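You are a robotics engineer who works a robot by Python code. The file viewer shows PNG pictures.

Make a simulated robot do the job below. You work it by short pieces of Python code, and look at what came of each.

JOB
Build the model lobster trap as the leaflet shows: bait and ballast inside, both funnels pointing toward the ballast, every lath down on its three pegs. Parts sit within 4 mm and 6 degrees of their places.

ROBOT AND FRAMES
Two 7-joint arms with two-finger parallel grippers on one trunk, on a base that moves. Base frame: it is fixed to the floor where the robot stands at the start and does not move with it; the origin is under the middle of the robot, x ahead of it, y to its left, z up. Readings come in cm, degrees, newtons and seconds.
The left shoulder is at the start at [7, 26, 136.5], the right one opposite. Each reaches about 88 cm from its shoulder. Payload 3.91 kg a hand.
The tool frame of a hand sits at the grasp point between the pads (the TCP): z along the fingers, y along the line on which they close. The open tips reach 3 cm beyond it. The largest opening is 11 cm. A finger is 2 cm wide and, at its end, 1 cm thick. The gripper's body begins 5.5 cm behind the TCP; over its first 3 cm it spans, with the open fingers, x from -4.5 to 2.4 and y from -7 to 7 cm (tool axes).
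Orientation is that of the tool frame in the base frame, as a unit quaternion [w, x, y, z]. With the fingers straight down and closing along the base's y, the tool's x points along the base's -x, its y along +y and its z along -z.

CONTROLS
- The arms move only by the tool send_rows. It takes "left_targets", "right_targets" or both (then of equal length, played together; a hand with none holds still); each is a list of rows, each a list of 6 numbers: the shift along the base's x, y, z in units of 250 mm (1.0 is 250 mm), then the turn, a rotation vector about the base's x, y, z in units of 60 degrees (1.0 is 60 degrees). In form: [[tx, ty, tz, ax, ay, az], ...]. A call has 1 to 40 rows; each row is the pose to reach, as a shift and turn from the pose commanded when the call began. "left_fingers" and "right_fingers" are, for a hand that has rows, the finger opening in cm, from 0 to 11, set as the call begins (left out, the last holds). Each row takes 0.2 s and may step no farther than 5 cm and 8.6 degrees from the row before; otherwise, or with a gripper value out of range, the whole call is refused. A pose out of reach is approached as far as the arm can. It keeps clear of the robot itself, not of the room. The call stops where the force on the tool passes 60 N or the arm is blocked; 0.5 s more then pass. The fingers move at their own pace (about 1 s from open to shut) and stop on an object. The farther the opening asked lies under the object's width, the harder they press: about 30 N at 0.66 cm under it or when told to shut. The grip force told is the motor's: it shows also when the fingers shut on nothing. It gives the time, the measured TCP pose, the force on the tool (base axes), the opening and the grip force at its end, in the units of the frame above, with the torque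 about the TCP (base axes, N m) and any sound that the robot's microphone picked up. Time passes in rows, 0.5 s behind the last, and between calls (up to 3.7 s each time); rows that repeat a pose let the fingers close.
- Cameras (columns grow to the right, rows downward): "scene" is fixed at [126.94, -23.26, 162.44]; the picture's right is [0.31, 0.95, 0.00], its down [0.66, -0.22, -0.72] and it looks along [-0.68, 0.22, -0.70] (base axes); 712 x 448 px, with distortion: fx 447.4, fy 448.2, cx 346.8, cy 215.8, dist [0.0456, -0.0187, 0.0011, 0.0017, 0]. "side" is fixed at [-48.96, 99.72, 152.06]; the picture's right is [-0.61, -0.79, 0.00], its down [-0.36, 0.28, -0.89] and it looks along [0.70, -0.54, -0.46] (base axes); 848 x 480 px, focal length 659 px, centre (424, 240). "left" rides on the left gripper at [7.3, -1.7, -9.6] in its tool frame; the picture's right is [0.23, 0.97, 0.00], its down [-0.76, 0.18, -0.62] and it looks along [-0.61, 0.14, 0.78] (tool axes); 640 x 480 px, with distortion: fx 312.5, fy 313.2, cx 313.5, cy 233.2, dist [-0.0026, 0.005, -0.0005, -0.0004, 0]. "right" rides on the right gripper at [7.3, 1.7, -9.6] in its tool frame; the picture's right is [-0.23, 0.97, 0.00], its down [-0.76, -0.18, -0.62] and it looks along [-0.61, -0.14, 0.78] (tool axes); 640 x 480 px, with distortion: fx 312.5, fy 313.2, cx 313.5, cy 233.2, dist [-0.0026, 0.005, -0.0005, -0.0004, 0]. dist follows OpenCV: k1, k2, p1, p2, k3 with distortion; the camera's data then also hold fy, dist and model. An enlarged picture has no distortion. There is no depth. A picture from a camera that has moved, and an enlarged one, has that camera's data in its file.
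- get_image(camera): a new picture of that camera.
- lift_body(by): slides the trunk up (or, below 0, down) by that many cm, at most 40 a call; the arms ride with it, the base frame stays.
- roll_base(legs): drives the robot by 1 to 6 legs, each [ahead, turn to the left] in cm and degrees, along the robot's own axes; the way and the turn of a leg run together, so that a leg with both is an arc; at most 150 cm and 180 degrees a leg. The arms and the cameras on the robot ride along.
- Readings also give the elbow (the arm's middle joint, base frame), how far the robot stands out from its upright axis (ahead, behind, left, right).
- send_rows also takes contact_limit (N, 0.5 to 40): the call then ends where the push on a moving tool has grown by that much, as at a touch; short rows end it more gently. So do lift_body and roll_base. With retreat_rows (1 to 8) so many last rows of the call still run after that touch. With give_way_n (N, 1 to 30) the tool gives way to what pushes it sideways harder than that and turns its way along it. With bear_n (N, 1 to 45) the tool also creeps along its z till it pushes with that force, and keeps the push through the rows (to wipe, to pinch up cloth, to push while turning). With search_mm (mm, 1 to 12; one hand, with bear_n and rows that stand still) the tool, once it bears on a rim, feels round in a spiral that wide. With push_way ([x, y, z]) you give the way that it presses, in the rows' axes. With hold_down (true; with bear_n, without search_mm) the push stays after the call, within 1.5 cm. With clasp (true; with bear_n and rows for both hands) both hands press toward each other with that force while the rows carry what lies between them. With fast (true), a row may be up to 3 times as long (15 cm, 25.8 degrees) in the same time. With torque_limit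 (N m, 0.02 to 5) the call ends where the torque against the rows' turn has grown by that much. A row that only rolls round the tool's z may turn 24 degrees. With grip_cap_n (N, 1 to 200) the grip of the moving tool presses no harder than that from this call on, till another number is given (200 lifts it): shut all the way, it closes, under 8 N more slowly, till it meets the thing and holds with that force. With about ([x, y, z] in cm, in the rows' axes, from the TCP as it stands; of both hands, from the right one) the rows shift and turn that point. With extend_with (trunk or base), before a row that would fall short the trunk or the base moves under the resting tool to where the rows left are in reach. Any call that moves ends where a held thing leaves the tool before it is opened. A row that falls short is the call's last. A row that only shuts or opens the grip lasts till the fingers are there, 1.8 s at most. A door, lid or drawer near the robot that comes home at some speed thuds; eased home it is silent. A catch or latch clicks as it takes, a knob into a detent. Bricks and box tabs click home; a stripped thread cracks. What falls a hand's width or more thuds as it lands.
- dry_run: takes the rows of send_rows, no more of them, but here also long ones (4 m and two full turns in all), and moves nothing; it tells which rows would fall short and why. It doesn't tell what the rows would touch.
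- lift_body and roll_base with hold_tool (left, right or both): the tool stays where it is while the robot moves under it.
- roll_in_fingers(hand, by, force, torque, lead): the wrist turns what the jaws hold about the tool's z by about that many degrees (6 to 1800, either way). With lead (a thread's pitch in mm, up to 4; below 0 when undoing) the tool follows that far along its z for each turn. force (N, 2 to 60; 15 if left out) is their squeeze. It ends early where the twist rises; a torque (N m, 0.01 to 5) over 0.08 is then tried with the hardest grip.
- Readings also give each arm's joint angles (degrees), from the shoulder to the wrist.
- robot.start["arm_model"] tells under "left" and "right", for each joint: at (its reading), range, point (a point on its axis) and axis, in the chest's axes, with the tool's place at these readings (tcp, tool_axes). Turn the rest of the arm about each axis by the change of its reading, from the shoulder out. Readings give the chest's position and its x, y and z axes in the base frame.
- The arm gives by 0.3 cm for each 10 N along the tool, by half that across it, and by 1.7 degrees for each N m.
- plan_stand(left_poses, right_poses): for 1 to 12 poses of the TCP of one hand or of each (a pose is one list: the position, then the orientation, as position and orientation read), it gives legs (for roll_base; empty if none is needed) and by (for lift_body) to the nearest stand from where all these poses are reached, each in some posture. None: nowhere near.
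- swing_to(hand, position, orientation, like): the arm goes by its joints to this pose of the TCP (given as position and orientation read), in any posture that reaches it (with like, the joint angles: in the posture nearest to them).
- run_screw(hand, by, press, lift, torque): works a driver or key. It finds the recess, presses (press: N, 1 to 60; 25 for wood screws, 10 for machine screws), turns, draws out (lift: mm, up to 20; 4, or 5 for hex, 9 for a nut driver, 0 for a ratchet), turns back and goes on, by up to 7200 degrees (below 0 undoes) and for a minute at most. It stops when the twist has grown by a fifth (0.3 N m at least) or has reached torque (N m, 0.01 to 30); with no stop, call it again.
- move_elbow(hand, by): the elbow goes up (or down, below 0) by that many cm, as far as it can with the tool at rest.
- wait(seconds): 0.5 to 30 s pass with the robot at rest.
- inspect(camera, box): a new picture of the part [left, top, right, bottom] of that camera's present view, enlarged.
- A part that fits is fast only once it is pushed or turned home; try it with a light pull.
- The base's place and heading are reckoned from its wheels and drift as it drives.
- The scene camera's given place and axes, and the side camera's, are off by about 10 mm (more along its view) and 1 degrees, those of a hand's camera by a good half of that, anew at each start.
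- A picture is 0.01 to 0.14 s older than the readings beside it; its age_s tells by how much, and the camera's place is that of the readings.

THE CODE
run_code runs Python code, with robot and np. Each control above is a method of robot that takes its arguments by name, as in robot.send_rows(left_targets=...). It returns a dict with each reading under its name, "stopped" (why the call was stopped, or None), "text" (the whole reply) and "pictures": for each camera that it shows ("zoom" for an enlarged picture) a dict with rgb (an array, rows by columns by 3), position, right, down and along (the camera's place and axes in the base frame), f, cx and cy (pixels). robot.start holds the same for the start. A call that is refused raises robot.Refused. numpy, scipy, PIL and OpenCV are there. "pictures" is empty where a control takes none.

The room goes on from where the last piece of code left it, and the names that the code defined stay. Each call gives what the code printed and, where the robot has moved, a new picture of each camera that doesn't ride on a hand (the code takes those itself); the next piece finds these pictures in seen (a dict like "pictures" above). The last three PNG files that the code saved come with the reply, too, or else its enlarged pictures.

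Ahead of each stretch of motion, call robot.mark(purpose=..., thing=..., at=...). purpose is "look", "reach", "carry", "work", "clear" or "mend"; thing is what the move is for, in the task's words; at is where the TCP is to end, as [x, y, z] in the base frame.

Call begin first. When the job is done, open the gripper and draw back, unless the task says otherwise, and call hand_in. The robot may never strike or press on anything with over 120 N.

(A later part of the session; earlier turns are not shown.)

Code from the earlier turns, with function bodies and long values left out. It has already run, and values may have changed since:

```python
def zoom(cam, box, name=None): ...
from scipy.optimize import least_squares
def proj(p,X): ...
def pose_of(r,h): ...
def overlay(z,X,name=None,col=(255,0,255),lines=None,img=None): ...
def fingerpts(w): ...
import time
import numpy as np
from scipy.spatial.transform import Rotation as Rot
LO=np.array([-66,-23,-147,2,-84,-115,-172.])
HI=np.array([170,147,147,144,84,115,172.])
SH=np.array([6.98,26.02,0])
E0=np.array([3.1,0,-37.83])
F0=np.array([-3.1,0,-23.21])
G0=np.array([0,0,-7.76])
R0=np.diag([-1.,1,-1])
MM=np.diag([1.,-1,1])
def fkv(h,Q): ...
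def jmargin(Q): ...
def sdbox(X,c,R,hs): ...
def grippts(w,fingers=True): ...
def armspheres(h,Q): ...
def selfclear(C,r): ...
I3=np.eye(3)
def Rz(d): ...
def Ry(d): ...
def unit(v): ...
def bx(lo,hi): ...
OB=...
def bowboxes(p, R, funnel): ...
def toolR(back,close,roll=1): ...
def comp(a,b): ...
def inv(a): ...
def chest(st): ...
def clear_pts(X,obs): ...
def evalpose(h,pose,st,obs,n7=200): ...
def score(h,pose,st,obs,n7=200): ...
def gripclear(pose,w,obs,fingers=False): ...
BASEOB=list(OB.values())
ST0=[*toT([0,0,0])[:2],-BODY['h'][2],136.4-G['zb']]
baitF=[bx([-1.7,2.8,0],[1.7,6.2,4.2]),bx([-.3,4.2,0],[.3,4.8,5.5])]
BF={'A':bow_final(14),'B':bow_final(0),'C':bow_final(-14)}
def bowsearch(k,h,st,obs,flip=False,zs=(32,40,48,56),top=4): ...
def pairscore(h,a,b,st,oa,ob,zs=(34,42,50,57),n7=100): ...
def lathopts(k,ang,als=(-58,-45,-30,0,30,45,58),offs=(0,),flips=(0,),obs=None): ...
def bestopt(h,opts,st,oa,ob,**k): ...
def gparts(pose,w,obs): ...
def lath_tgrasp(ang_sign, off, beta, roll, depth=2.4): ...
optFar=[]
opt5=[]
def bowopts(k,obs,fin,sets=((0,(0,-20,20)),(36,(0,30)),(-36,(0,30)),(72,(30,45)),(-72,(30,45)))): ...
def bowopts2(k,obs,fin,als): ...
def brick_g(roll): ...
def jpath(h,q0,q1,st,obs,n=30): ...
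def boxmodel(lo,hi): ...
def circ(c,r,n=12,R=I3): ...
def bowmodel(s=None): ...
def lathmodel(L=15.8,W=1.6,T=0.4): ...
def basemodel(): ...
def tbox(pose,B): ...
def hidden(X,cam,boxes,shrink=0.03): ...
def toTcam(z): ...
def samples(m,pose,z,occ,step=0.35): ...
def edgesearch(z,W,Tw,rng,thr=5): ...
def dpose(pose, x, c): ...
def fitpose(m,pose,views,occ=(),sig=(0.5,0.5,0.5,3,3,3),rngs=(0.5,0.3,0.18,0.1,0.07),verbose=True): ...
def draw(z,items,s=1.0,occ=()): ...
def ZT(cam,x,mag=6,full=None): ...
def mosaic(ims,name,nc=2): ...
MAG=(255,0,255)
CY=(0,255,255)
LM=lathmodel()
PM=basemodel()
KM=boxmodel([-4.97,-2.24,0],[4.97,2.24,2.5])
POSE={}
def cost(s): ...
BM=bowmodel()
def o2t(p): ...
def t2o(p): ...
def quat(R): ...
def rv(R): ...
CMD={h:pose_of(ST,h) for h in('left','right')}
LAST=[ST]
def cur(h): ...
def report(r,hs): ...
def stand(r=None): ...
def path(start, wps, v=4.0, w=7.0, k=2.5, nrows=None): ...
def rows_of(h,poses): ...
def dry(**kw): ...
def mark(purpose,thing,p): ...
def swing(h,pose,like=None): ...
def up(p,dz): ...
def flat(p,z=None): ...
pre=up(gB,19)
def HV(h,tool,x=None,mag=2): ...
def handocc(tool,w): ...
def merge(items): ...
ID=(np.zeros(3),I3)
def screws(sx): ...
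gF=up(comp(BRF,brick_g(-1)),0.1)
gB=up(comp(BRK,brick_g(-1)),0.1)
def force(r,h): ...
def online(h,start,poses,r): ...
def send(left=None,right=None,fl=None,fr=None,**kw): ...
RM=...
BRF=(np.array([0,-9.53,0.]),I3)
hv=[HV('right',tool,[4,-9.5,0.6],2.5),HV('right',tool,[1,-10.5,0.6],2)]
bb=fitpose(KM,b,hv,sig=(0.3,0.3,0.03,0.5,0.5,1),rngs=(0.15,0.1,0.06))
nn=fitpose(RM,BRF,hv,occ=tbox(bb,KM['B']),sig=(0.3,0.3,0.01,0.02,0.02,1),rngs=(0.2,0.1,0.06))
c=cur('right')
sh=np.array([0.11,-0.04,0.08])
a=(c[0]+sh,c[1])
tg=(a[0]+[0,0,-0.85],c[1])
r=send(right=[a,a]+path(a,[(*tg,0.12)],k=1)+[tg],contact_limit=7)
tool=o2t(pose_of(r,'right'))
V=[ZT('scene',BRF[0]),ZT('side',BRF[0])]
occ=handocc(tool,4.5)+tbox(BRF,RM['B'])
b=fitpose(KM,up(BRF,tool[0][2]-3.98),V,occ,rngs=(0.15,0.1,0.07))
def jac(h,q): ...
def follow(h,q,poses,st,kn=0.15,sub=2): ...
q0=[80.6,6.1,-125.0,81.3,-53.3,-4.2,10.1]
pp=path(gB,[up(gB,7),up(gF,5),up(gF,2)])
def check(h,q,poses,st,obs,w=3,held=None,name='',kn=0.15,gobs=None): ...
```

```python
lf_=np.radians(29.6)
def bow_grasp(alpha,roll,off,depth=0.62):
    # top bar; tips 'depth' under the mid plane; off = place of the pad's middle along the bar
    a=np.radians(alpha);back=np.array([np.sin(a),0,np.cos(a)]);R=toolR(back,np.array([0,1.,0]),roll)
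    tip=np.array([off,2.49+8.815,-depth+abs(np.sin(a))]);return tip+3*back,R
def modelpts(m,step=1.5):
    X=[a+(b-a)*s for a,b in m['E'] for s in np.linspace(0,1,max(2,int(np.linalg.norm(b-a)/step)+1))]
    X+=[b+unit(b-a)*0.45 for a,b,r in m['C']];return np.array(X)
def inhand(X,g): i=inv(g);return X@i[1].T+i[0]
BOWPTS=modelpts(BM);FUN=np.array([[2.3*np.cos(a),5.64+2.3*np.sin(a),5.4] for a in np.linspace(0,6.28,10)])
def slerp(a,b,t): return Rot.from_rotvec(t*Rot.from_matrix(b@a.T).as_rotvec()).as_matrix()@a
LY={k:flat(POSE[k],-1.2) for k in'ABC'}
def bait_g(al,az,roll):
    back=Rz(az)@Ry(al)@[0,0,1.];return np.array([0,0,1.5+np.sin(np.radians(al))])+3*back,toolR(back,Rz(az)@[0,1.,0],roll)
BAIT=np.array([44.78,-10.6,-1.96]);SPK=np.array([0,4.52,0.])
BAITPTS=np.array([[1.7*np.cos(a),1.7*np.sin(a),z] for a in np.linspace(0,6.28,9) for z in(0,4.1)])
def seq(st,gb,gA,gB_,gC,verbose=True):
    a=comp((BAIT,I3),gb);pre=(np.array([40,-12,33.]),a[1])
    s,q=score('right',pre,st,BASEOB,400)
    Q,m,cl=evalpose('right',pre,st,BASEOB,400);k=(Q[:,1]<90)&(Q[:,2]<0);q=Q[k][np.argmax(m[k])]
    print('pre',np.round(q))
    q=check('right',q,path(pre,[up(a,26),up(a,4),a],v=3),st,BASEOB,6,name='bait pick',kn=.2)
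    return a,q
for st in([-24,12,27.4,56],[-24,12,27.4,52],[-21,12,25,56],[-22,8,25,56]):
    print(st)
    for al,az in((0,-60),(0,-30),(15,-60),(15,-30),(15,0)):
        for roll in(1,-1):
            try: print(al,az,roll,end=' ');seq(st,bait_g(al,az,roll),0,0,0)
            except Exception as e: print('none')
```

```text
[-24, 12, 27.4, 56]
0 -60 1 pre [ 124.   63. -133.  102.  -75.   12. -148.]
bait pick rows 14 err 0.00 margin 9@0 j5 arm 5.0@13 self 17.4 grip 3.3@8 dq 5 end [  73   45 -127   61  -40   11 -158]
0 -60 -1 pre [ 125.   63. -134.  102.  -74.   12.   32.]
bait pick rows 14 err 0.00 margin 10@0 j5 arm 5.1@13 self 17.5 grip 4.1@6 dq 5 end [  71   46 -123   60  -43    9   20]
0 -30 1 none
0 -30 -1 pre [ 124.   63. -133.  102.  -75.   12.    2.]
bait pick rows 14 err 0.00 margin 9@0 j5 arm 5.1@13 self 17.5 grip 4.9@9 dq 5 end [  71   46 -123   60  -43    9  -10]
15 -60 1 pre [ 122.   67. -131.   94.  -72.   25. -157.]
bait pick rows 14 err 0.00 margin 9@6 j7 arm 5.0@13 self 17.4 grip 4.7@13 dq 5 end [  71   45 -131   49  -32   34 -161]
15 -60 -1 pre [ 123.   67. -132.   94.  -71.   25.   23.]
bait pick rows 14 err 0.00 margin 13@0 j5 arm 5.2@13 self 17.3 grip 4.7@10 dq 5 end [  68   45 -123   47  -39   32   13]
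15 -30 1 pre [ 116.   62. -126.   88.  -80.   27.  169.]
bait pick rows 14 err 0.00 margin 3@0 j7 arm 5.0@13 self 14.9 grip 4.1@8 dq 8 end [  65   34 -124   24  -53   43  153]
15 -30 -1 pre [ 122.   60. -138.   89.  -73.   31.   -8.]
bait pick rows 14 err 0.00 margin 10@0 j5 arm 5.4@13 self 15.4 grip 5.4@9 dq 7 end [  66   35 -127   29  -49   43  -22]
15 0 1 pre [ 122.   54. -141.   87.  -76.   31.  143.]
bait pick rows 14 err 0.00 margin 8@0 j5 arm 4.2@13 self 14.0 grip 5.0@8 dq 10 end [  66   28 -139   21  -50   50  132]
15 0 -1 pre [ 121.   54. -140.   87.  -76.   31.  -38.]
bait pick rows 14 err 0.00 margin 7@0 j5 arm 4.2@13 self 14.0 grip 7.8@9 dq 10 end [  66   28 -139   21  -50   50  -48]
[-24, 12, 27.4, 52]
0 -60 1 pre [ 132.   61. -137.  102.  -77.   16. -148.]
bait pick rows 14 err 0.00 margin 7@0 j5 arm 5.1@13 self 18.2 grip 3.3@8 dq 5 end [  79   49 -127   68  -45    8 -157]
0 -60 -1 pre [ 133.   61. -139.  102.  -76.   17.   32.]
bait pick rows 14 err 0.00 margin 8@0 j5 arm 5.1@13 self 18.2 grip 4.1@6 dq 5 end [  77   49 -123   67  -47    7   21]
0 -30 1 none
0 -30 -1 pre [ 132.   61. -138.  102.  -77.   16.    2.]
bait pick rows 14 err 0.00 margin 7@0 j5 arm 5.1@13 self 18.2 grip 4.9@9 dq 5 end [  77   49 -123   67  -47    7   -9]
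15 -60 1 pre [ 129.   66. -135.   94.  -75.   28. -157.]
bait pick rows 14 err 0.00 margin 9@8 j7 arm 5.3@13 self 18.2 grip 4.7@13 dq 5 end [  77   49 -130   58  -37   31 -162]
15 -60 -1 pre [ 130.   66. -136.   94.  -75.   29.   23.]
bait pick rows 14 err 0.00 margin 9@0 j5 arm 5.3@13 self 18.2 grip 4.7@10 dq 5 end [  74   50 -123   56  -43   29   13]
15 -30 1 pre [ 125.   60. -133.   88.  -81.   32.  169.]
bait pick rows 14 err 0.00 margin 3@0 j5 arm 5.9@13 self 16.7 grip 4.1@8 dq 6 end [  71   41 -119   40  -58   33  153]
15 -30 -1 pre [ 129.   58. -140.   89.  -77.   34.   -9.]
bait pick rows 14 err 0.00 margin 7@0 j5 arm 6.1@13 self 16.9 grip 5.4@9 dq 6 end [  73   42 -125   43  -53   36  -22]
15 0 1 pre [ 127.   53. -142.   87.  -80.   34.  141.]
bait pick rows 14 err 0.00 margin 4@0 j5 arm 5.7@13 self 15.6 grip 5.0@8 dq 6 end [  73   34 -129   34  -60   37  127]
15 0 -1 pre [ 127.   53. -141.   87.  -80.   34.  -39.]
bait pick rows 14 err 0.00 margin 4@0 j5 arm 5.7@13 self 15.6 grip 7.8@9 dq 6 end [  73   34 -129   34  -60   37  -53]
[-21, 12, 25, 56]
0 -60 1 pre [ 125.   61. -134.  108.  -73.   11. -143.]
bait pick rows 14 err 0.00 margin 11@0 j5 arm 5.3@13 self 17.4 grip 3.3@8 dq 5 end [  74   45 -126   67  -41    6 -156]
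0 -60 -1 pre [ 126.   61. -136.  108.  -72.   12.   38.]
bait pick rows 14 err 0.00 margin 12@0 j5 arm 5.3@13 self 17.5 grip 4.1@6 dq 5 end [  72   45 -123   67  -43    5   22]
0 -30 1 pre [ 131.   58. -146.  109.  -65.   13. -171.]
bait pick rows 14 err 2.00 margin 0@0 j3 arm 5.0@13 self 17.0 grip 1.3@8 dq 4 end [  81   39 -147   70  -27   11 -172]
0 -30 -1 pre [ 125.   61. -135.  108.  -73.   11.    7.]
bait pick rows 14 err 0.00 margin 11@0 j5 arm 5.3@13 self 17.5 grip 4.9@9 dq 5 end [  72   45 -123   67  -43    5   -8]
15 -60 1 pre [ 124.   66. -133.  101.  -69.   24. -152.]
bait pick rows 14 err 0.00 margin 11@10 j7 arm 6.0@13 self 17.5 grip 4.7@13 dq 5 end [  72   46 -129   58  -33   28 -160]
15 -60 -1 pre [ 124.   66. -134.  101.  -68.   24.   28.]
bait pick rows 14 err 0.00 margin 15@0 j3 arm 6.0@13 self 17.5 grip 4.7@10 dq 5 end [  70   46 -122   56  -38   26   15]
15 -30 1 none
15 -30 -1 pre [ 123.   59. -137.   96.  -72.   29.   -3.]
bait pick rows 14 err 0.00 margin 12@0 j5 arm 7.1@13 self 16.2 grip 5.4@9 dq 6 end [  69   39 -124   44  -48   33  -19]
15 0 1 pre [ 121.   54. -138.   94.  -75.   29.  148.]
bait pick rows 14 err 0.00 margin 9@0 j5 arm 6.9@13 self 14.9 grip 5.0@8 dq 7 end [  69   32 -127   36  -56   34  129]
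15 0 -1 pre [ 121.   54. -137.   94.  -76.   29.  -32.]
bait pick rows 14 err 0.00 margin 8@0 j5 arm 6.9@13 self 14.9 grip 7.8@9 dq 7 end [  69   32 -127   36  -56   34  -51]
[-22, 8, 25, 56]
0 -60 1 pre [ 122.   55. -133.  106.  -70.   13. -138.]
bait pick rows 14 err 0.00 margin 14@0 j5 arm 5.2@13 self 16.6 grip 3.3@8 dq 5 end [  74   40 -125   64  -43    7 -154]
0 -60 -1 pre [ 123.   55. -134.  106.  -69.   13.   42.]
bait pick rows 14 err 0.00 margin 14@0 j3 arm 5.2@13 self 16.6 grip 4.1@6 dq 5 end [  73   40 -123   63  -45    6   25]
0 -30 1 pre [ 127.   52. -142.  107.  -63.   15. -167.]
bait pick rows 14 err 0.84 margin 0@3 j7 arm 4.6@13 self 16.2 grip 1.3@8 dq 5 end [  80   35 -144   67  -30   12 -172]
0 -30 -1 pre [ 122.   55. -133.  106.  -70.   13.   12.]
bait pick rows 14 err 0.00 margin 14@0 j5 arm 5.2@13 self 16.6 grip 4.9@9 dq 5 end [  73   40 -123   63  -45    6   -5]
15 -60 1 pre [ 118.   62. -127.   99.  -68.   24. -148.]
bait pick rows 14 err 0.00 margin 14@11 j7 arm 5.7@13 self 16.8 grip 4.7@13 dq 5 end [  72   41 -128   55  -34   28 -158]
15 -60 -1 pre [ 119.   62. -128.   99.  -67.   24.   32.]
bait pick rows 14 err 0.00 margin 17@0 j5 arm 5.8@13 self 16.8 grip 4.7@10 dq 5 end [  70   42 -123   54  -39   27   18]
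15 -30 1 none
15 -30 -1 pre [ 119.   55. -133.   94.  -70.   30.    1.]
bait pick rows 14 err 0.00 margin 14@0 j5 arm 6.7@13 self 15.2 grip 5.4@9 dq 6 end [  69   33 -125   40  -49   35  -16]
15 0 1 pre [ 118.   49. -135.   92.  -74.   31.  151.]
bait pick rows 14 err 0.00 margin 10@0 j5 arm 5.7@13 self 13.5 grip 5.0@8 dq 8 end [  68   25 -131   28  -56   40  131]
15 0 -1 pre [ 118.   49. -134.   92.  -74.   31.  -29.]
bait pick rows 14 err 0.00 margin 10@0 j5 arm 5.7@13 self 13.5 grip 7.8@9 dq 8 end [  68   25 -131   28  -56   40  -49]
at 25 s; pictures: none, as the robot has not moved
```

```python
bowF={k:bowboxes(*BF[k],False)+([(BF[k][0]+BF[k][1]@[0,5.64,2.9],BF[k][1],np.array([2.4,2.4,2.5]))] if k!='C' else []) for k in BF}
bowL={k:bowboxes(*LY[k],False)+([(LY[k][0]+LY[k][1]@[0,5.64,2.9],LY[k][1],np.array([2.4,2.4,2.5]))] if k!='C' else []) for k in LY}
brickF=[bx([-5,-11.8,0],[5,-7.3,2.5])]
obsA=BASEOB+baitF+brickF;obsB=obsA+bowF['A'];obsC=obsB+bowF['B'];obsL=obsC+bowF['C']
def sh(p,d): return (p[0]+np.array(d,float),p[1])
def bow_carry(k,g,fin,hov=3.4):
    a=comp(LY[k],g);b=comp(fin,g)
    mid={'A':np.array([9,22,19.]),'B':np.array([0,-28,21.]),'C':np.array([12,-36,20.])}[k]
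    return a,b,[(*up(a,5),2),(mid,slerp(a[1],b[1],0.55)),(*up(b,hov+3.5),3),(*up(b,hov),1.2)]
def chain(st,q,opts,az=-30):
    gb=bait_g(0,az,-1);a=comp((BAIT,I3),gb);pre=(np.array([44,-11,33.]),a[1])
    q=check('right',q,path(pre,[up(a,22),up(a,4),a],v=2.5),st,BASEOB,6,name='bait pick',kn=.2)
    b=(SPK+gb[0],Rz(opts['byaw'])@gb[1])
    q=check('right',q,path(a,[(*up(a,31),3),(np.array([30,-8,34.]),slerp(a[1],b[1],.3)),(*up(b,12),3),up(b,6.5),b]),st,BASEOB,3.4,held=inhand(BAITPTS,gb),name='bait carry',kn=.2,gobs=BASEOB)
    last=b;dep=[up(b,9)]
    for k,obs,nobs in(('A',obsA,obsB),('B',obsB,obsC),('C',obsC,obsL)):
        g=bow_grasp(*opts[k]);fin=BF[k];a,b,w=bow_carry(k,g,fin)
        if k=='C': dep=dep+[(np.array([12,-36,16.]),slerp(last[1],a[1],0.6))]
        q=check('right',q,path(last,dep+[up(a,9),up(a,3),a]),st,obs,2.6,name=k+' pick',kn=.2)
        q=check('right',q,path(a,w+[b]),st,obs,1.4,held=inhand(BOWPTS,g),name=k+' carry',kn=.2,gobs=obs)
        last=b;dep=[sh(b,-b[1][:,2]*4+[0,0,0.3]),sh(b,-b[1][:,2]*8+[0,0,6])]
    return q
for st,q in(([-22,8,25,56],[122,55,-133,106,-70,13,12]),([-22,13,28,56],[125,61,-135,108,-73,11,7])):
  for rA in(1,-1):
    print(st,rA);chain(st,q,dict(byaw=0,A=(18,rA,1.45),B=(0,rA,1.45),C=(0,rA,1.45)))
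```

```text
[-22, 8, 25, 56] 1
bait pick rows 15 err 0.00 margin 15@0 j3 arm 5.2@14 self 16.6 grip 4.9@9 dq 11 end [  73   40 -123   63  -45    6   -5]
bait carry rows 32 err 7.98 margin 0@18 j4 arm 5.4@0 self 2.9 grip 4.9@0 dq 11 held 3.3@29 end [  63   -1 -136  125  -68  -47   93]
A pick rows 30 err 2.50 margin 0@23 j2 arm 9.6@0 self 3.9 grip 5.4@0 dq 21 end [  61  -23 -133   14  -57   37  172]
A carry rows 22 err 1.46 margin 0@0 j2 arm 4.4@21 self 4.0 grip 1.1@21 dq 20 held 0.5@19 end [ -6  39 -49 105 -28  27  98]
B pick rows 27 err 15.53 margin 0@18 j7 arm 4.5@0 self 14.3 grip 1.2@0 dq 10 end [-16  87 -85  96  11  -9 172]
B carry rows 27 err 15.39 margin 0@0 j7 arm 6.2@26 self 15.1 grip 2.8@26 dq 10 held 0.6@24 end [  2  58 -98 106  38  38 110]
C pick rows 22 err 0.00 margin 24@18 j5 arm 6.8@0 self 18.8 grip 2.9@0 dq 14 end [ 21  67 -50  56 -56  -3  81]
C carry rows 24 err 0.00 margin 25@2 j5 arm 8.3@23 self 20.1 grip 7.2@5 dq 18 held 0.5@21 end [ -9  66 -97  93  56  57 125]
[-22, 8, 25, 56] -1
bait pick rows 15 err 0.00 margin 15@0 j3 arm 5.2@14 self 16.6 grip 4.9@9 dq 11 end [  73   40 -123   63  -45    6   -5]
bait carry rows 32 err 7.98 margin 0@18 j4 arm 5.4@0 self 2.9 grip 4.9@0 dq 11 held 3.3@29 end [  63   -1 -136  125  -68  -47   93]
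A pick rows 16 err 0.00 margin 2@15 j2 arm 9.6@0 self 4.3 grip 5.4@0 dq 14 end [  66  -21 -135   28  -50   35    6]
A carry rows 22 err 0.00 margin 3@0 j2 arm 4.4@21 self 5.1 grip 1.1@21 dq 15 held 0.5@19 end [  24   45 -102  105   18   28  -66]
B pick rows 27 err 0.00 margin 20@11 j4 arm 4.5@0 self 15.8 grip 1.2@0 dq 6 end [   4   87 -106   96   12   -9   22]
B carry rows 27 err 0.00 margin 13@12 j5 arm 6.2@26 self 15.1 grip 2.8@26 dq 10 held 0.6@24 end [   8   57 -108  106   44   37  -68]
C pick rows 22 err 0.00 margin 28@18 j5 arm 6.8@0 self 18.6 grip 2.9@0 dq 12 end [ 27  69 -62  57 -52   1 -94]
C carry rows 24 err 0.00 margin 21@23 j5 arm 8.3@23 self 19.9 grip 7.2@5 dq 14 held 0.5@21 end [  -3   65 -107   92   63   55  -52]
[-22, 13, 28, 56] 1
bait pick rows 15 err 0.00 margin 11@0 j5 arm 5.3@14 self 18.2 grip 4.9@9 dq 11 end [  72   50 -123   67  -42    5   -9]
bait carry rows 32 err 15.13 margin 0@17 j3 arm 5.4@0 self -0.7 grip 4.9@0 dq 20 held 3.3@29 end [  59    5 -140  131  -72  -57   99]
A pick rows 30 err 3.07 margin 0@2 j4 arm 6.5@29 self 1.1 grip 5.4@0 dq 15 end [ 55  -1 -81  44 -75 -13 163]
A carry rows 22 err 2.79 margin 0@3 j5 arm 4.4@21 self 6.9 grip 1.1@21 dq 13 held 0.5@19 end [-16  45 -42 106 -27  33  95]
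B pick rows 27 err 17.91 margin 0@9 j1 arm 4.5@0 self 16.0 grip 1.2@0 dq 15 end [-35  84 -75  85  19   0 172]
B carry rows 27 err 17.21 margin 0@0 j5 arm 6.2@26 self 18.0 grip 2.8@26 dq 15 held 0.6@24 end [-15  62 -81 103  36  47 110]
C pick rows 22 err 15.15 margin 0@17 j1 arm 6.8@21 self 19.5 grip 2.9@0 dq 36 end [-66 102   2  77 -12  17 115]
C carry rows 24 err 14.80 margin 0@0 j1 arm 5.7@2 self 19.7 grip 7.2@5 dq 30 held 0.5@21 end [-28  64 -78  83  66  67 136]
[-22, 13, 28, 56] -1
bait pick rows 15 err 0.00 margin 11@0 j5 arm 5.3@14 self 18.2 grip 4.9@9 dq 11 end [  72   50 -123   67  -42    5   -9]
bait carry rows 32 err 15.13 margin 0@17 j3 arm 5.4@0 self -0.7 grip 4.9@0 dq 20 held 3.3@29 end [  59    5 -140  131  -72  -57   99]
A pick rows 16 err 1.66 margin 0@2 j4 arm 7.4@0 self 1.4 grip 5.4@0 dq 20 end [  70   -3 -124   57  -49   17   10]
A carry rows 22 err 0.00 margin 12@11 j4 arm 4.4@21 self 8.5 grip 1.1@21 dq 13 held 0.5@19 end [  24   51 -112  106   28   33  -67]
B pick rows 27 err 0.00 margin 24@15 j3 arm 4.5@0 self 17.4 grip 1.2@0 dq 6 end [   2   84 -117   85   25   -2   29]
B carry rows 27 err 2.02 margin 0@11 j5 arm 6.2@26 self 18.0 grip 2.8@26 dq 10 held 0.6@24 end [ -5  62 -98 102  47  45 -66]
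C pick rows 22 err 0.00 margin 25@19 j5 arm 6.8@0 self 19.4 grip 2.9@0 dq 20 end [  12   67  -37   42  -57    1 -112]
C carry rows 24 err 0.00 margin 10@17 j5 arm 8.1@0 self 19.6 grip 7.2@5 dq 28 held 0.5@21 end [-26  63 -82  82  70  66 -42]
at 25 s; pictures: none, as the robot has not moved
```

```python
import math
def _r(i,a):
    c,s=math.cos(a),math.sin(a)
    return np.array([[1,0,0],[0,c,-s],[0,s,c]]) if i==0 else np.array([[c,0,s],[0,1,0],[-s,0,c]]) if i==1 else np.array([[c,-s,0],[s,c,0],[0,0,1]])
def jacL(q):
    q=np.radians(q);R1=_r(1,-q[0]);R2=R1@_r(0,q[1]);R3=R2@_r(2,q[2]);el=SH+R3@E0;R4=R3@_r(1,-q[3]);w5=el+R4@F0;R5=R4@_r(0,q[4]);w6=w5+R5@G0;R6=R5@_r(1,-q[5]);R7=R6@_r(2,q[6]);p=w6-19*R7[:,2]
    A=np.array([[0,-1,0],R1[:,0],R2[:,2],-R3[:,1],R4[:,0],-R5[:,1],R6[:,2]]);D=p-np.array([SH,SH,SH,el,w5,w6,w6])
    V=np.c_[A[:,1]*D[:,2]-A[:,2]*D[:,1],A[:,2]*D[:,0]-A[:,0]*D[:,2],A[:,0]*D[:,1]-A[:,1]*D[:,0]]
    return np.vstack([V.T,A.T*30])*(np.pi/180),p,R7@R0
def rerr(R): 
    v=np.array([R[2,1]-R[1,2],R[0,2]-R[2,0],R[1,0]-R[0,1]])/2;s=np.linalg.norm(v);return v if s<1e-9 else v/s*math.atan2(s,(np.trace(R)-1)/2)
def follow(h,q,poses,st,kn=0.2):
    c=inv(chest(st));out=[];q=np.array(q,float);err=[]
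    for x in poses:
        p,R=comp(c,x[:2])
        if h=='right': p=MM@p;R=MM@R@MM
        for it in range(9):
            J,p0,R0_=jacL(q);e=np.r_[p-p0,rerr(R@R0_.T)*30];n=np.linalg.norm(e)
            if (it>=3 and n<0.02) or it==8: break
            Jp=J.T@np.linalg.inv(J@J.T+1e-5*np.eye(6));dq=Jp@e
            if it<3:
                g=kn*(np.maximum(0,25-(q-LO))-np.maximum(0,25-(HI-q)));dq+=g-Jp@(J@g)
            q=np.clip(q+np.clip(dq,-10,10),LO,HI)
        err.append(n);out.append(q.copy())
    return np.array(out),np.array(err)
def qscore(h,q,poses,st,obs):
    Q,e=follow(h,q,poses,st);c=chest(st);C,r=armspheres(h,Q);cl=(clear_pts(C@c[1].T+c[0],obs)-r).min();sc=selfclear(C,r).min()
    dq=np.abs(np.diff(np.vstack([q,Q]),axis=0)).max()
    return min(jmargin(Q).min()/3,(Q[:,3].min()-15)/3,cl+1,sc,(30-dq)/2)-e.max()*2,Q[-1]
def bestq(h,pose,st,obs):
    Q,m,cl=evalpose(h,pose,st,obs,400);k=(Q[:,1]<90)&(Q[:,2]<30) if len(Q) else []
    if not np.any(k): return None
    return Q[k][np.argmax(np.minimum(m,cl*4+10)[k])]
def bait_paths(al,az,az2,via):
    gb=bait_g(al,az,-1);a=comp((BAIT,I3),gb);b=comp((SPK,Rz(az2-az)),gb);pre=up(a,30)
    return gb,pre,a,b,[(*up(a,30),3),(np.array([27,-10,33.]),slerp(a[1],b[1],.4)),(np.array(via,float),slerp(a[1],b[1],.8)),(*up(b,7),2)]
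def evalstand(st):
    out={}
    best=(-99,)
    for al,az,az2 in((0,-30,-30),(20,-70,-30),(20,-70,-70),(35,-90,-45),(35,-90,-90),(45,-90,-45)):
        gb,pre,a,b,w=bait_paths(al,az,az2,[14,-3,18]);q=bestq('right',pre,st,BASEOB)
        if q is None: continue
        s1,q=qscore('right',q,path(pre,[a]),st,BASEOB);s2,q=qscore('right',q,path(a,w+[b]),st,BASEOB)
        if min(s1,s2)>best[0]: best=(round(min(s1,s2),1),al,az,az2)
    out['bait']=best
    for k,obs,ol in(('A',obsA,((18,-1,1.45),(25,-1,1.45))),('B',obsB,((0,-1,1.45),(-15,-1,-1.45),(15,-1,1.45))),('C',obsC,((0,-1,1.45),(-15,-1,-1.45)))):
        best=(-99,)
        for o in ol:
            g=bow_grasp(*o);a,b,w=bow_carry(k,g,BF[k]);q=bestq('right',a,st,obs)
            if q is None: continue
            s,q=qscore('right',q,path(a,w+[b]),st,obs)
            if s>best[0]: best=(round(s,1),o[0])
        out[k]=best
    return out
t=time.time()
for u in(-23,-28):
  for v in(10,16):
    for hd in(22,30,38):
        st=[u,v,hd,55];o=evalstand(st);print(st,{k:tuple(float(y) for y in x) for k,x in o.items()})
print(time.time()-t)
```

```text
[-23, 10, 22, 55] {'bait': (1.6, 20.0, -70.0, -30.0), 'A': (-99.0,), 'B': (7.1, 15.0), 'C': (2.4, -15.0)}
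[-23, 10, 30, 55] {'bait': (1.6, 35.0, -90.0, -45.0), 'A': (5.3, 25.0), 'B': (2.2, 15.0), 'C': (2.9, 0.0)}
[-23, 10, 38, 55] {'bait': (-7.7, 20.0, -70.0, -30.0), 'A': (3.8, 25.0), 'B': (-5.4, 15.0), 'C': (-23.7, 0.0)}
[-23, 16, 22, 55] {'bait': (0.6, 35.0, -90.0, -45.0), 'A': (5.1, 25.0), 'B': (5.0, 15.0), 'C': (-4.2, -15.0)}
[-23, 16, 30, 55] {'bait': (1.1, 35.0, -90.0, -45.0), 'A': (4.1, 25.0), 'B': (-7.8, 15.0), 'C': (-12.7, 0.0)}
[-23, 16, 38, 55] {'bait': (-99.0,), 'A': (2.8, 25.0), 'B': (-10.8, 15.0), 'C': (-19.0, -15.0)}
[-28, 10, 22, 55] {'bait': (1.5, 0.0, -30.0, -30.0), 'A': (-99.0,), 'B': (7.1, 15.0), 'C': (2.4, -15.0)}
[-28, 10, 30, 55] {'bait': (2.0, 20.0, -70.0, -30.0), 'A': (5.0, 18.0), 'B': (3.7, 15.0), 'C': (0.3, -15.0)}
[-28, 10, 38, 55] {'bait': (0.3, 35.0, -90.0, -45.0), 'A': (5.6, 25.0), 'B': (-7.5, 15.0), 'C': (-11.6, 0.0)}
[-28, 16, 22, 55] {'bait': (-0.6, 0.0, -30.0, -30.0), 'A': (4.4, 18.0), 'B': (7.1, 15.0), 'C': (-23.0, -15.0)}
[-28, 16, 30, 55] {'bait': (0.0, 20.0, -70.0, -70.0), 'A': (6.1, 25.0), 'B': (-6.7, 15.0), 'C': (-27.2, -15.0)}
[-28, 16, 38, 55] {'bait': (-1.7, 35.0, -90.0, -45.0), 'A': (4.7, 25.0), 'B': (-11.3, 15.0), 'C': (-17.8, -15.0)}
10.954873085021973
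at 25 s; pictures: none, as the robot has not moved
```

```python
def bait_paths2(al,az,az2,mode):
    gb=bait_g(al,az,-1);a=comp((BAIT,I3),gb);b=comp((SPK,Rz(az2-az)),gb);S_=lambda t:slerp(a[1],b[1],t)
    if mode==0: w=[(*up(a,24),3),(np.array([41,-10.6,33.]),S_(.1)),(np.array([29,-10,33.]),S_(.3)),(np.array([15,-4,17.]),S_(.8)),(*up(b,7),2)]
    else: w=[(*up(a,5),2),(np.array([44,-35,10.]),S_(.1)),(np.array([18,-35,11.]),S_(.4)),(np.array([6,-12,13.]),S_(.8)),(*up(b,7),2)]
    return gb,up(a,30),a,b,w
for st in([-25,11,30,56],[-28,11,30,56],[-25,8,32,56],[-27,13,27,56]):
    res=[]
    for al,az,az2 in((0,-30,-30),(15,-70,-30),(15,-50,-30),(25,-80,-30),(25,-80,-60),(35,-90,-45)):
      for mode in(0,1):
        gb,pre,a,b,w=bait_paths2(al,az,az2,mode);q=bestq('right',pre,st,BASEOB)
        if q is None: continue
        s1,q=qscore('right',q,path(pre,[a]),st,BASEOB);s2,q=qscore('right',q,path(a,w+[b]),st,BASEOB);res.append((round(float(min(s1,s2)),1),round(float(s1),1),round(float(s2),1),al,az,az2,mode))
    print(st,sorted(res)[::-1][:4])
    print('   A',[ (o[0],round(qscore('right',bestq('right',a,st,obsA),path(a,w+[b]),st,obsA)[0],1)) for o in((18,-1,1.45),(25,-1,1.45)) for a,b,w in[bow_carry('A',bow_grasp(*o),BF['A'])] if bestq('right',a,st,obsA) is not None])
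for hd in(0,6,12):
    st=[-25,11,hd,56];o=evalstand(st);print(st,{k:tuple(float(y) for y in x) for k,x in o.items()})
    for z in(56,48,42): 
        c=bestopt('left',opt5,st[:3],obsL,obsL,zs=(z,))[0];d=bestopt('right',optFar,st[:3],obsL,obsL,zs=(z,))[0];print('   ',z,'l5',c[0][:2],c[1],'far',d[0][:2],d[1])
```

```text
[-25, 11, 30, 56] [(2.2, 4.0, 2.2, 25, -80, -30, 0), (1.7, 4.0, 1.7, 25, -80, -30, 1), (0.9, 4.0, 0.9, 25, -80, -60, 0), (0.9, 0.9, 1.5, 35, -90, -45, 0)]
   A [(18, np.float64(5.1)), (25, np.float64(5.4))]
[-28, 11, 30, 56] [(2.6, 2.6, 3.3, 25, -80, -30, 0), (1.8, 4.4, 1.8, 15, -70, -30, 0), (1.8, 2.6, 1.8, 25, -80, -60, 0), (1.5, 1.5, 1.8, 15, -50, -30, 0)]
   A [(18, np.float64(5.4)), (25, np.float64(-226.6))]
[-25, 8, 32, 56] [(2.3, 4.3, 2.3, 25, -80, -30, 0), (1.6, 4.3, 1.6, 25, -80, -30, 1), (1.3, 1.3, 1.9, 35, -90, -45, 0), (1.3, 1.3, 1.7, 35, -90, -45, 1)]
   A [(18, np.float64(5.1)), (25, np.float64(-226.1))]
[-27, 13, 27, 56] [(2.5, 2.5, 3.2, 25, -80, -30, 0), (1.8, 2.5, 1.8, 25, -80, -60, 0), (1.6, 4.3, 1.6, 15, -70, -30, 0), (1.2, 1.2, 1.6, 15, -50, -30, 0)]
   A [(18, np.float64(5.3)), (25, np.float64(-237.7))]
[-25, 11, 0, 56] {'bait': (-28.3, 35.0, -90.0, -45.0), 'A': (-99.0,), 'B': (7.1, 15.0), 'C': (9.3, -15.0)}
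    56 l5 (-9,) (0, 1, 7) far (5.2, 56) (-2.6, -15, -1)
    48 l5 (4.3, 48) (40, 1, 10) far (2.7, 48) (3.7, 0, 1)
    42 l5 (7.9, 42) (40, 1, 10) far (0.2, 42) (-3.7, 0, 1)
[-25, 11, 6, 56] {'bait': (-15.8, 35.0, -90.0, -45.0), 'A': (-99.0,), 'B': (7.1, 15.0), 'C': (9.3, -15.0)}
    56 l5 (-9,) (0, 1, 7) far (4.5, 56) (-3.7, 0, 1)
    48 l5 (-9,) (0, 1, 7) far (1.2, 48) (-3.7, 0, 1)
    42 l5 (4.3, 42) (40, -1, 10) far (0.9, 42) (3.7, 0, -1)
[-25, 11, 12, 56] {'bait': (1.0, 0.0, -30.0, -30.0), 'A': (-99.0,), 'B': (7.1, 15.0), 'C': (6.0, -15.0)}
    56 l5 (-9,) (0, 1, 7) far (3.9, 56) (3.7, 0, 1)
    48 l5 (-9,) (0, 1, 7) far (1.5, 48) (3.7, 0, -1)
    42 l5 (-9,) (0, 1, 7) far (1.4, 42) (2.6, 15, -1)
at 25 s; pictures: none, as the robot has not moved
```

```python
S1=[-27,11,29.1,56]
gbait=bait_g(22,-78,-1);aB=comp((BAIT,I3),gbait)
trav1=(np.array([30,0,35.]),slerp(Rz(50.7)@cur('right')[1],aB[1],0.75))
trav0=comp(chest(ST0[:3]+[56]),comp(inv(chest(S1)),trav1));print(trav0[0])
mark('clear','ballast',trav0[0])
r=send(right=[cur('right')]*2,fr=5.8)
assert r['right_gripper_width']>5.5
r=robot.lift_body(by=5.5)
for h in CMD: CMD[h]=(CMD[h][0]+[0,0,5.5],CMD[h][1])
report(r,['right','left']);print(stand())
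p=path(cur('right'),[(*up(cur('right'),6),3),trav0],k=3)
q=check('right',r['right_joint angles'],p,stand(),BASEOB,5.8,name='travel',kn=.2);dry(right=p)
q=check('right',q,path(trav1,[up(aB,27),up(aB,4),aB],v=2.5),S1,BASEOB,5.8,name='bait',kn=.2)
```

```text
[-14.59 -48.54  35.  ]
t=26.1 stopped=None
 right at [ 0.19 -9.43  4.05] off [0.12 0.13 0.18] [-0.16 -0.2   0.03] F [-1.23  0.16 -0.5 ] M [ 0.04 -0.01  0.01] w 5.76 g 0.0
   q [79.9, -11.5, -120.8, 78.9, -59.9, -4.7, -19.8] elbow [ -8.11 -28.04  42.76] 
 chest [0.1, 0.02, 136.38] {'left_mean force': [0.4, -0.11, 0.0], 'right_mean force': [0.07, 0.03, -0.48], "right joints allow a turn about the tool's z of": [200.0, -170.0]}
t=27.5 stopped=None
 right at [ 0.11 -9.56  9.47] off [0.05 0.   0.1 ] [-0.04 -0.23  0.03] F [ 0.54 -0.54  0.2 ] M [0.01 0.01 0.02] w 5.76 g 0.0
   q [79.9, -11.5, -120.9, 79.0, -59.8, -4.7, -19.7] elbow [ -8.3  -27.9   48.26]
 left at [13.46 24.07 39.32] off [-0.08  0.04  0.18] [0. 0. 0.] F [-0.46 -0.35  0.1 ] M [ 0.03 -0.02 -0.02] w 10.99 g 0.1
   q [-35.1, 135.9, 23.2, 120.1, -53.4, 20.9, 150.5] elbow [ 0.4  41.08 77.33] 
 chest [0.02, -0.02, 141.83] 
[np.float64(-42.135443497991226), np.float64(2.5331972675268957), np.float64(-21.642195333028845), np.float64(56.00000466052637)]
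travel rows 19 err 0.00 margin 12@0 j2 arm 20.8@0 self 8.0 grip 15.5@0 dq 6 end [ 118   64 -120  116  -66   20   37]
dry: every row is in reach
bait rows 22 err 0.00 margin 19@0 j5 arm 2.7@21 self 17.3 grip 3.1@21 dq 6 end [  64   47 -121   39  -29   42   32]
at 27 s; pictures: scene, side
```

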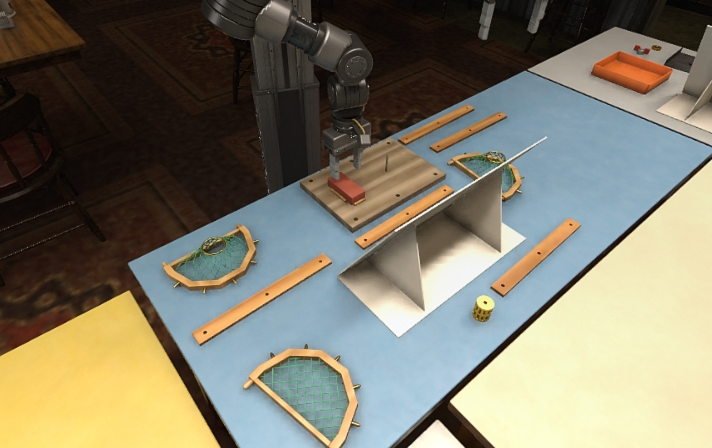

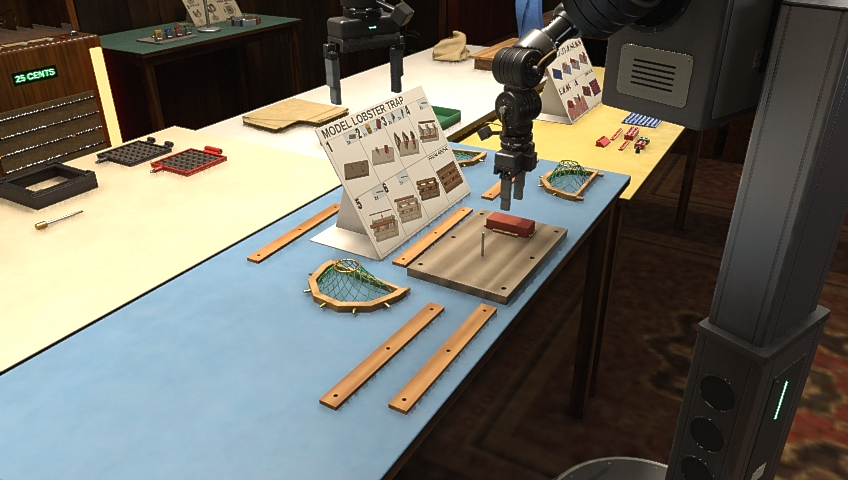

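```python
zoom('side',[360,90,450,165],'a.png')
mark('reach','bait',aB[0])
r=send(right=p,fr=6.0)
old=chest(stand())
rel={h:comp(inv(old),cur(h)) for h in CMD}
r=robot.roll_base(legs=[[0,50.7],[17.3,0]])
LAST[0]=r;print(r['robot x, y, heading'],stand())
for h in CMD: CMD[h]=t2o(comp(chest(stand()),rel[h]))
report(r,['right','left'])
```

```text
t=31.7 stopped=None
 right at [-14.65 -48.6   35.12] off [-0.05 -0.06  0.12] [-0.08  0.1   0.13] F [-0.02 -0.32  0.4 ] M [ 0.   -0.02  0.02] w 5.94 g 0.0
   q [107.4, 65.9, -104.3, 115.0, -74.3, 18.6, 35.8] elbow [-40.97 -61.86  61.1 ] 
 chest [-0.05, 0.09, 142.02] {"right joints allow a turn about the tool's z of": [130.0, -210.0]}
[10.73, 13.47, 51.4] [np.float64(-26.726600593584166), np.float64(11.298159352288256), np.float64(29.674730909437915), np.float64(56.24000466052635)]
t=36.0 stopped=None
 right at [30.33  0.85 35.15] off [-0.14  0.03  0.1 ] [-0.24  0.03  0.09] F [ 0.65  0.28 -0.4 ] M [-0.03  0.03  0.04] w 5.94 g 0.1
   q [107.3, 65.7, -104.1, 115.0, -74.4, 18.5, 35.9] elbow [ 23.84 -28.04  60.98]
 left at [-8.67 68.02 39.2 ] off [-0.08 -0.11  0.01] [-0.07  0.01 -0.13] F [ 0.2   0.24 -0.1 ] M [0.02 0.03 0.02] w 10.99 g 0.0
   q [-35.4, 135.8, 23.3, 120.1, -53.3, 20.6, 150.5] elbow [-30.22  68.53  77.52] 
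 chest [11.11, 13.81, 142.07]
at 36 s; pictures: scene, side, a.png
```

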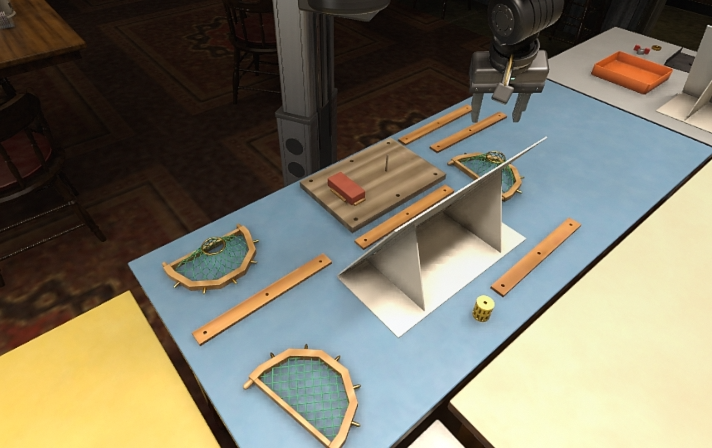

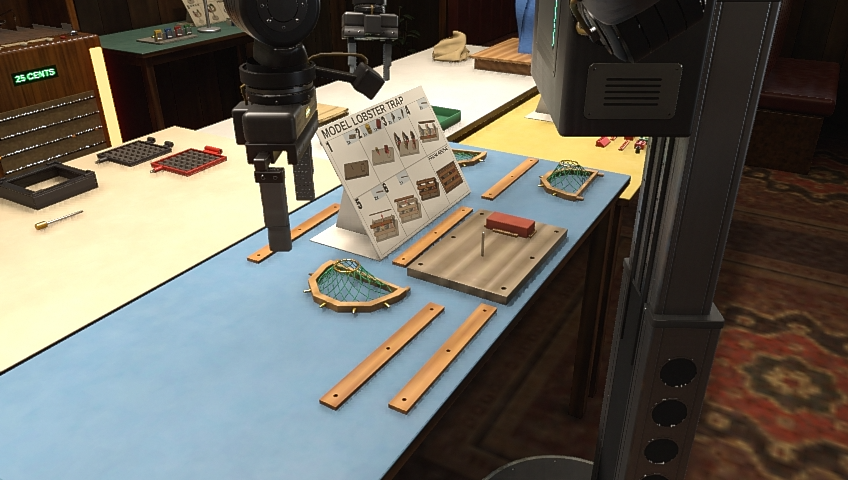

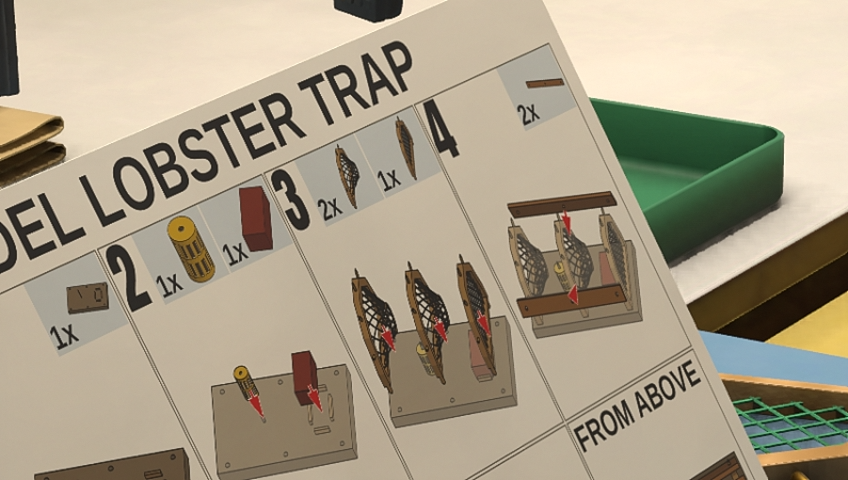

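```python
def gpts(tool,w): return np.vstack([screws(1),screws(-1),fingerpts(w)])@tool[1].T+tool[0]
tr,tl=cur('right'),cur('left')
V=[ZT('scene',tr[0]+[0,0,4]),ZT('side',tr[0]+[0,0,4]),ZT('side',tl[0]+[0,0,4],2.5)]
hv=HV('right',tr)
mosaic([overlay(V[0],gpts(tr,5.94)),overlay(V[1],gpts(tr,5.94)),overlay(V[2],gpts(tl,11)),draw(hv,[(LM,POSE['l5'],MAG),(BM,POSE['A'],MAG),(PM,ID,MAG)])],'a.png')
```

```text
at 36 s; pictures: a.png
```

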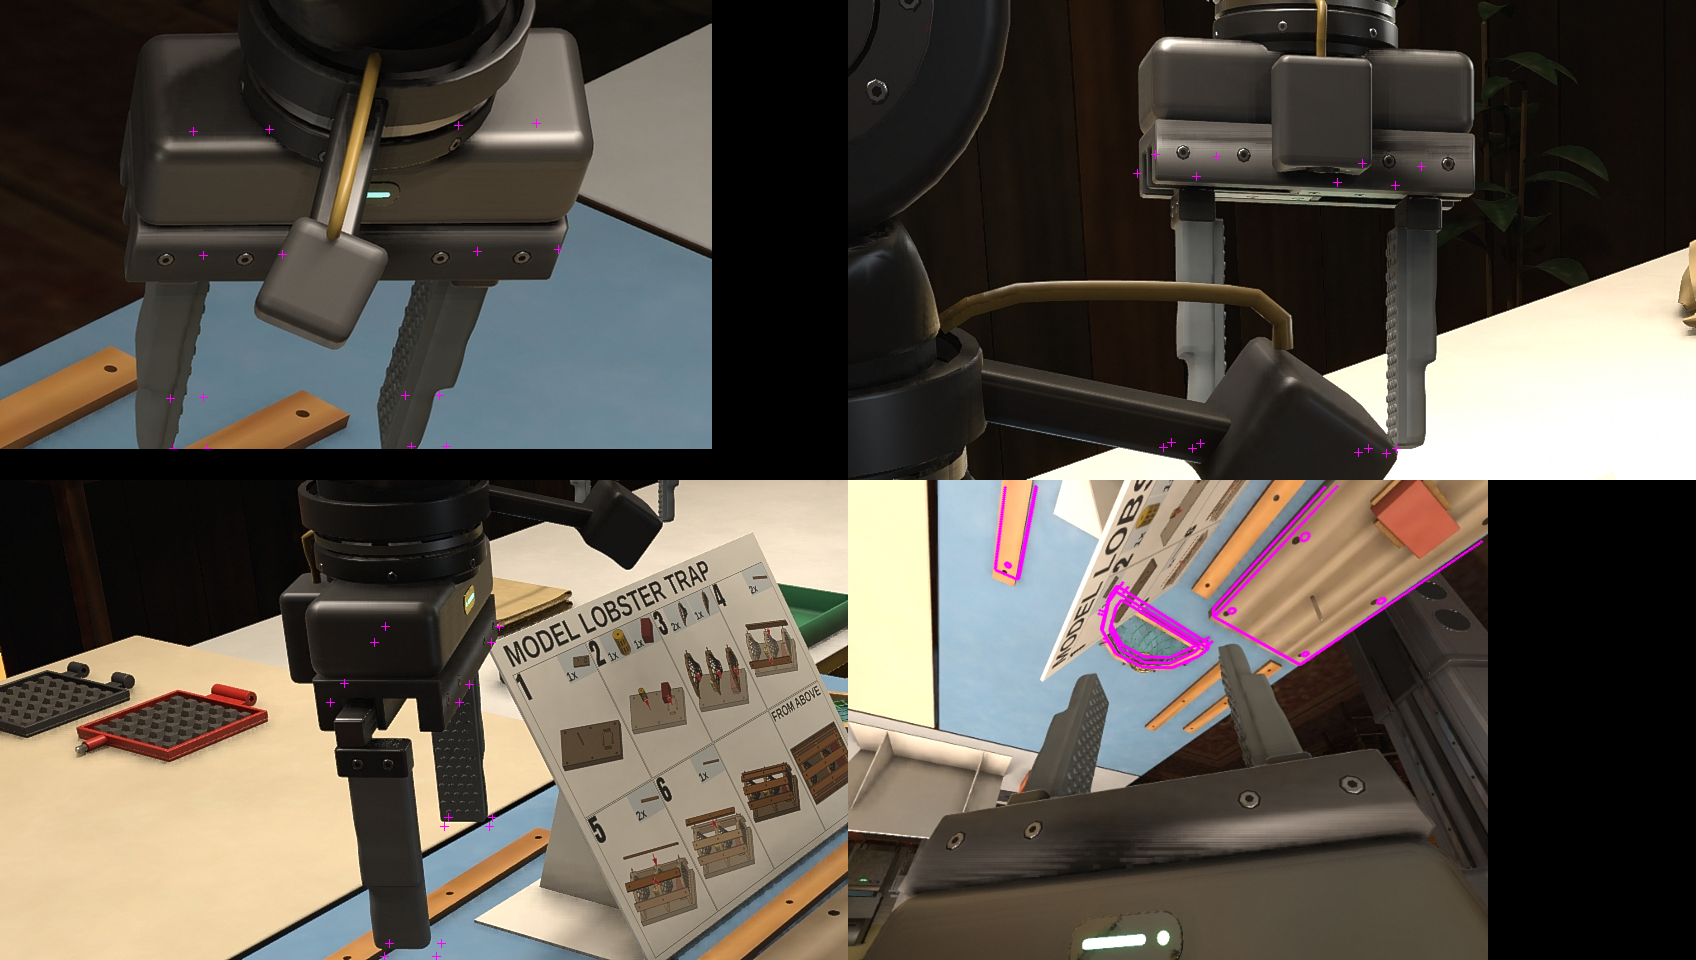

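```python
def toolfit(tool,obs,sig=(2,2,0.3,0.15,0.15,1.0)):
    # obs: (view, local points, pixels)
    def res(x):
        p=dpose(tool,x,tool[0]);r=[]
        for z,L,uv in obs: r+=list(((proj(z,L@p[1].T+p[0])-uv)/0.7).ravel())
        return np.r_[r,x/np.array(sig)]
    s=least_squares(res,np.zeros(6));print('tool d',np.round(s.x,2),'rms',np.sqrt((s.fun[:-6]**2).mean())*0.7);return dpose(tool,s.x,tool[0])
def order(z,tool,sx,uv):
    L=screws(sx);pr=proj(z,L@tool[1].T+tool[0]);uv=np.array(uv,float)
    return (z,L if np.dot(pr[-1]-pr[0],uv[-1]-uv[0])>0 else L[::-1],uv)
t1=toolfit(tr,[order(V[0],tr,1,[(166,259),(245,259),(440,258),(521,257.5)]),order(V[1],tr,-1,[(335,152),(396,155),(540.5,161),(600.5,163)])])
hv=[HV('right',t1),HV('right',t1,[5,5,0],2),HV('right',t1,[30,20,-2],2)]
sc_=merge([(PM,ID),(BM,POSE['A'])]+[(LM,POSE[k]) for k in('l5','l3','l1','l2')])
d=fitpose(sc_,ID,hv,occ=[OB['leaf'],OB['rib2']]+brickF,rngs=(0.6,0.4,0.25,0.15))
t2=comp(inv(d),t1);print('hand cam vs screws',t2[0]-t1[0],rv(t2[1]@t1[1].T),'total rot',rv(t2[1]@tr[1].T))
mosaic([draw(z,[(sc_,d,MAG)],occ=[OB['leaf']]) for z in hv],'a.png')
```

```text
tool d [-0.46 -1.01 -0.05 -0.19  0.16 -0.31] rms 0.5492756519461892
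fit d [-0.15 -0.02 -0.09 -0.02 -0.06  0.4 ] sd [0.   0.01 0.01 0.03 0.02 0.02] inl ['682/1537', '879/1144', '872/1034']
hand cam vs screws [ 0.07 -0.13  0.06] [ 0.02  0.06 -0.4 ] total rot [-0.17  0.22 -0.71]
at 36 s; pictures: a.png
```

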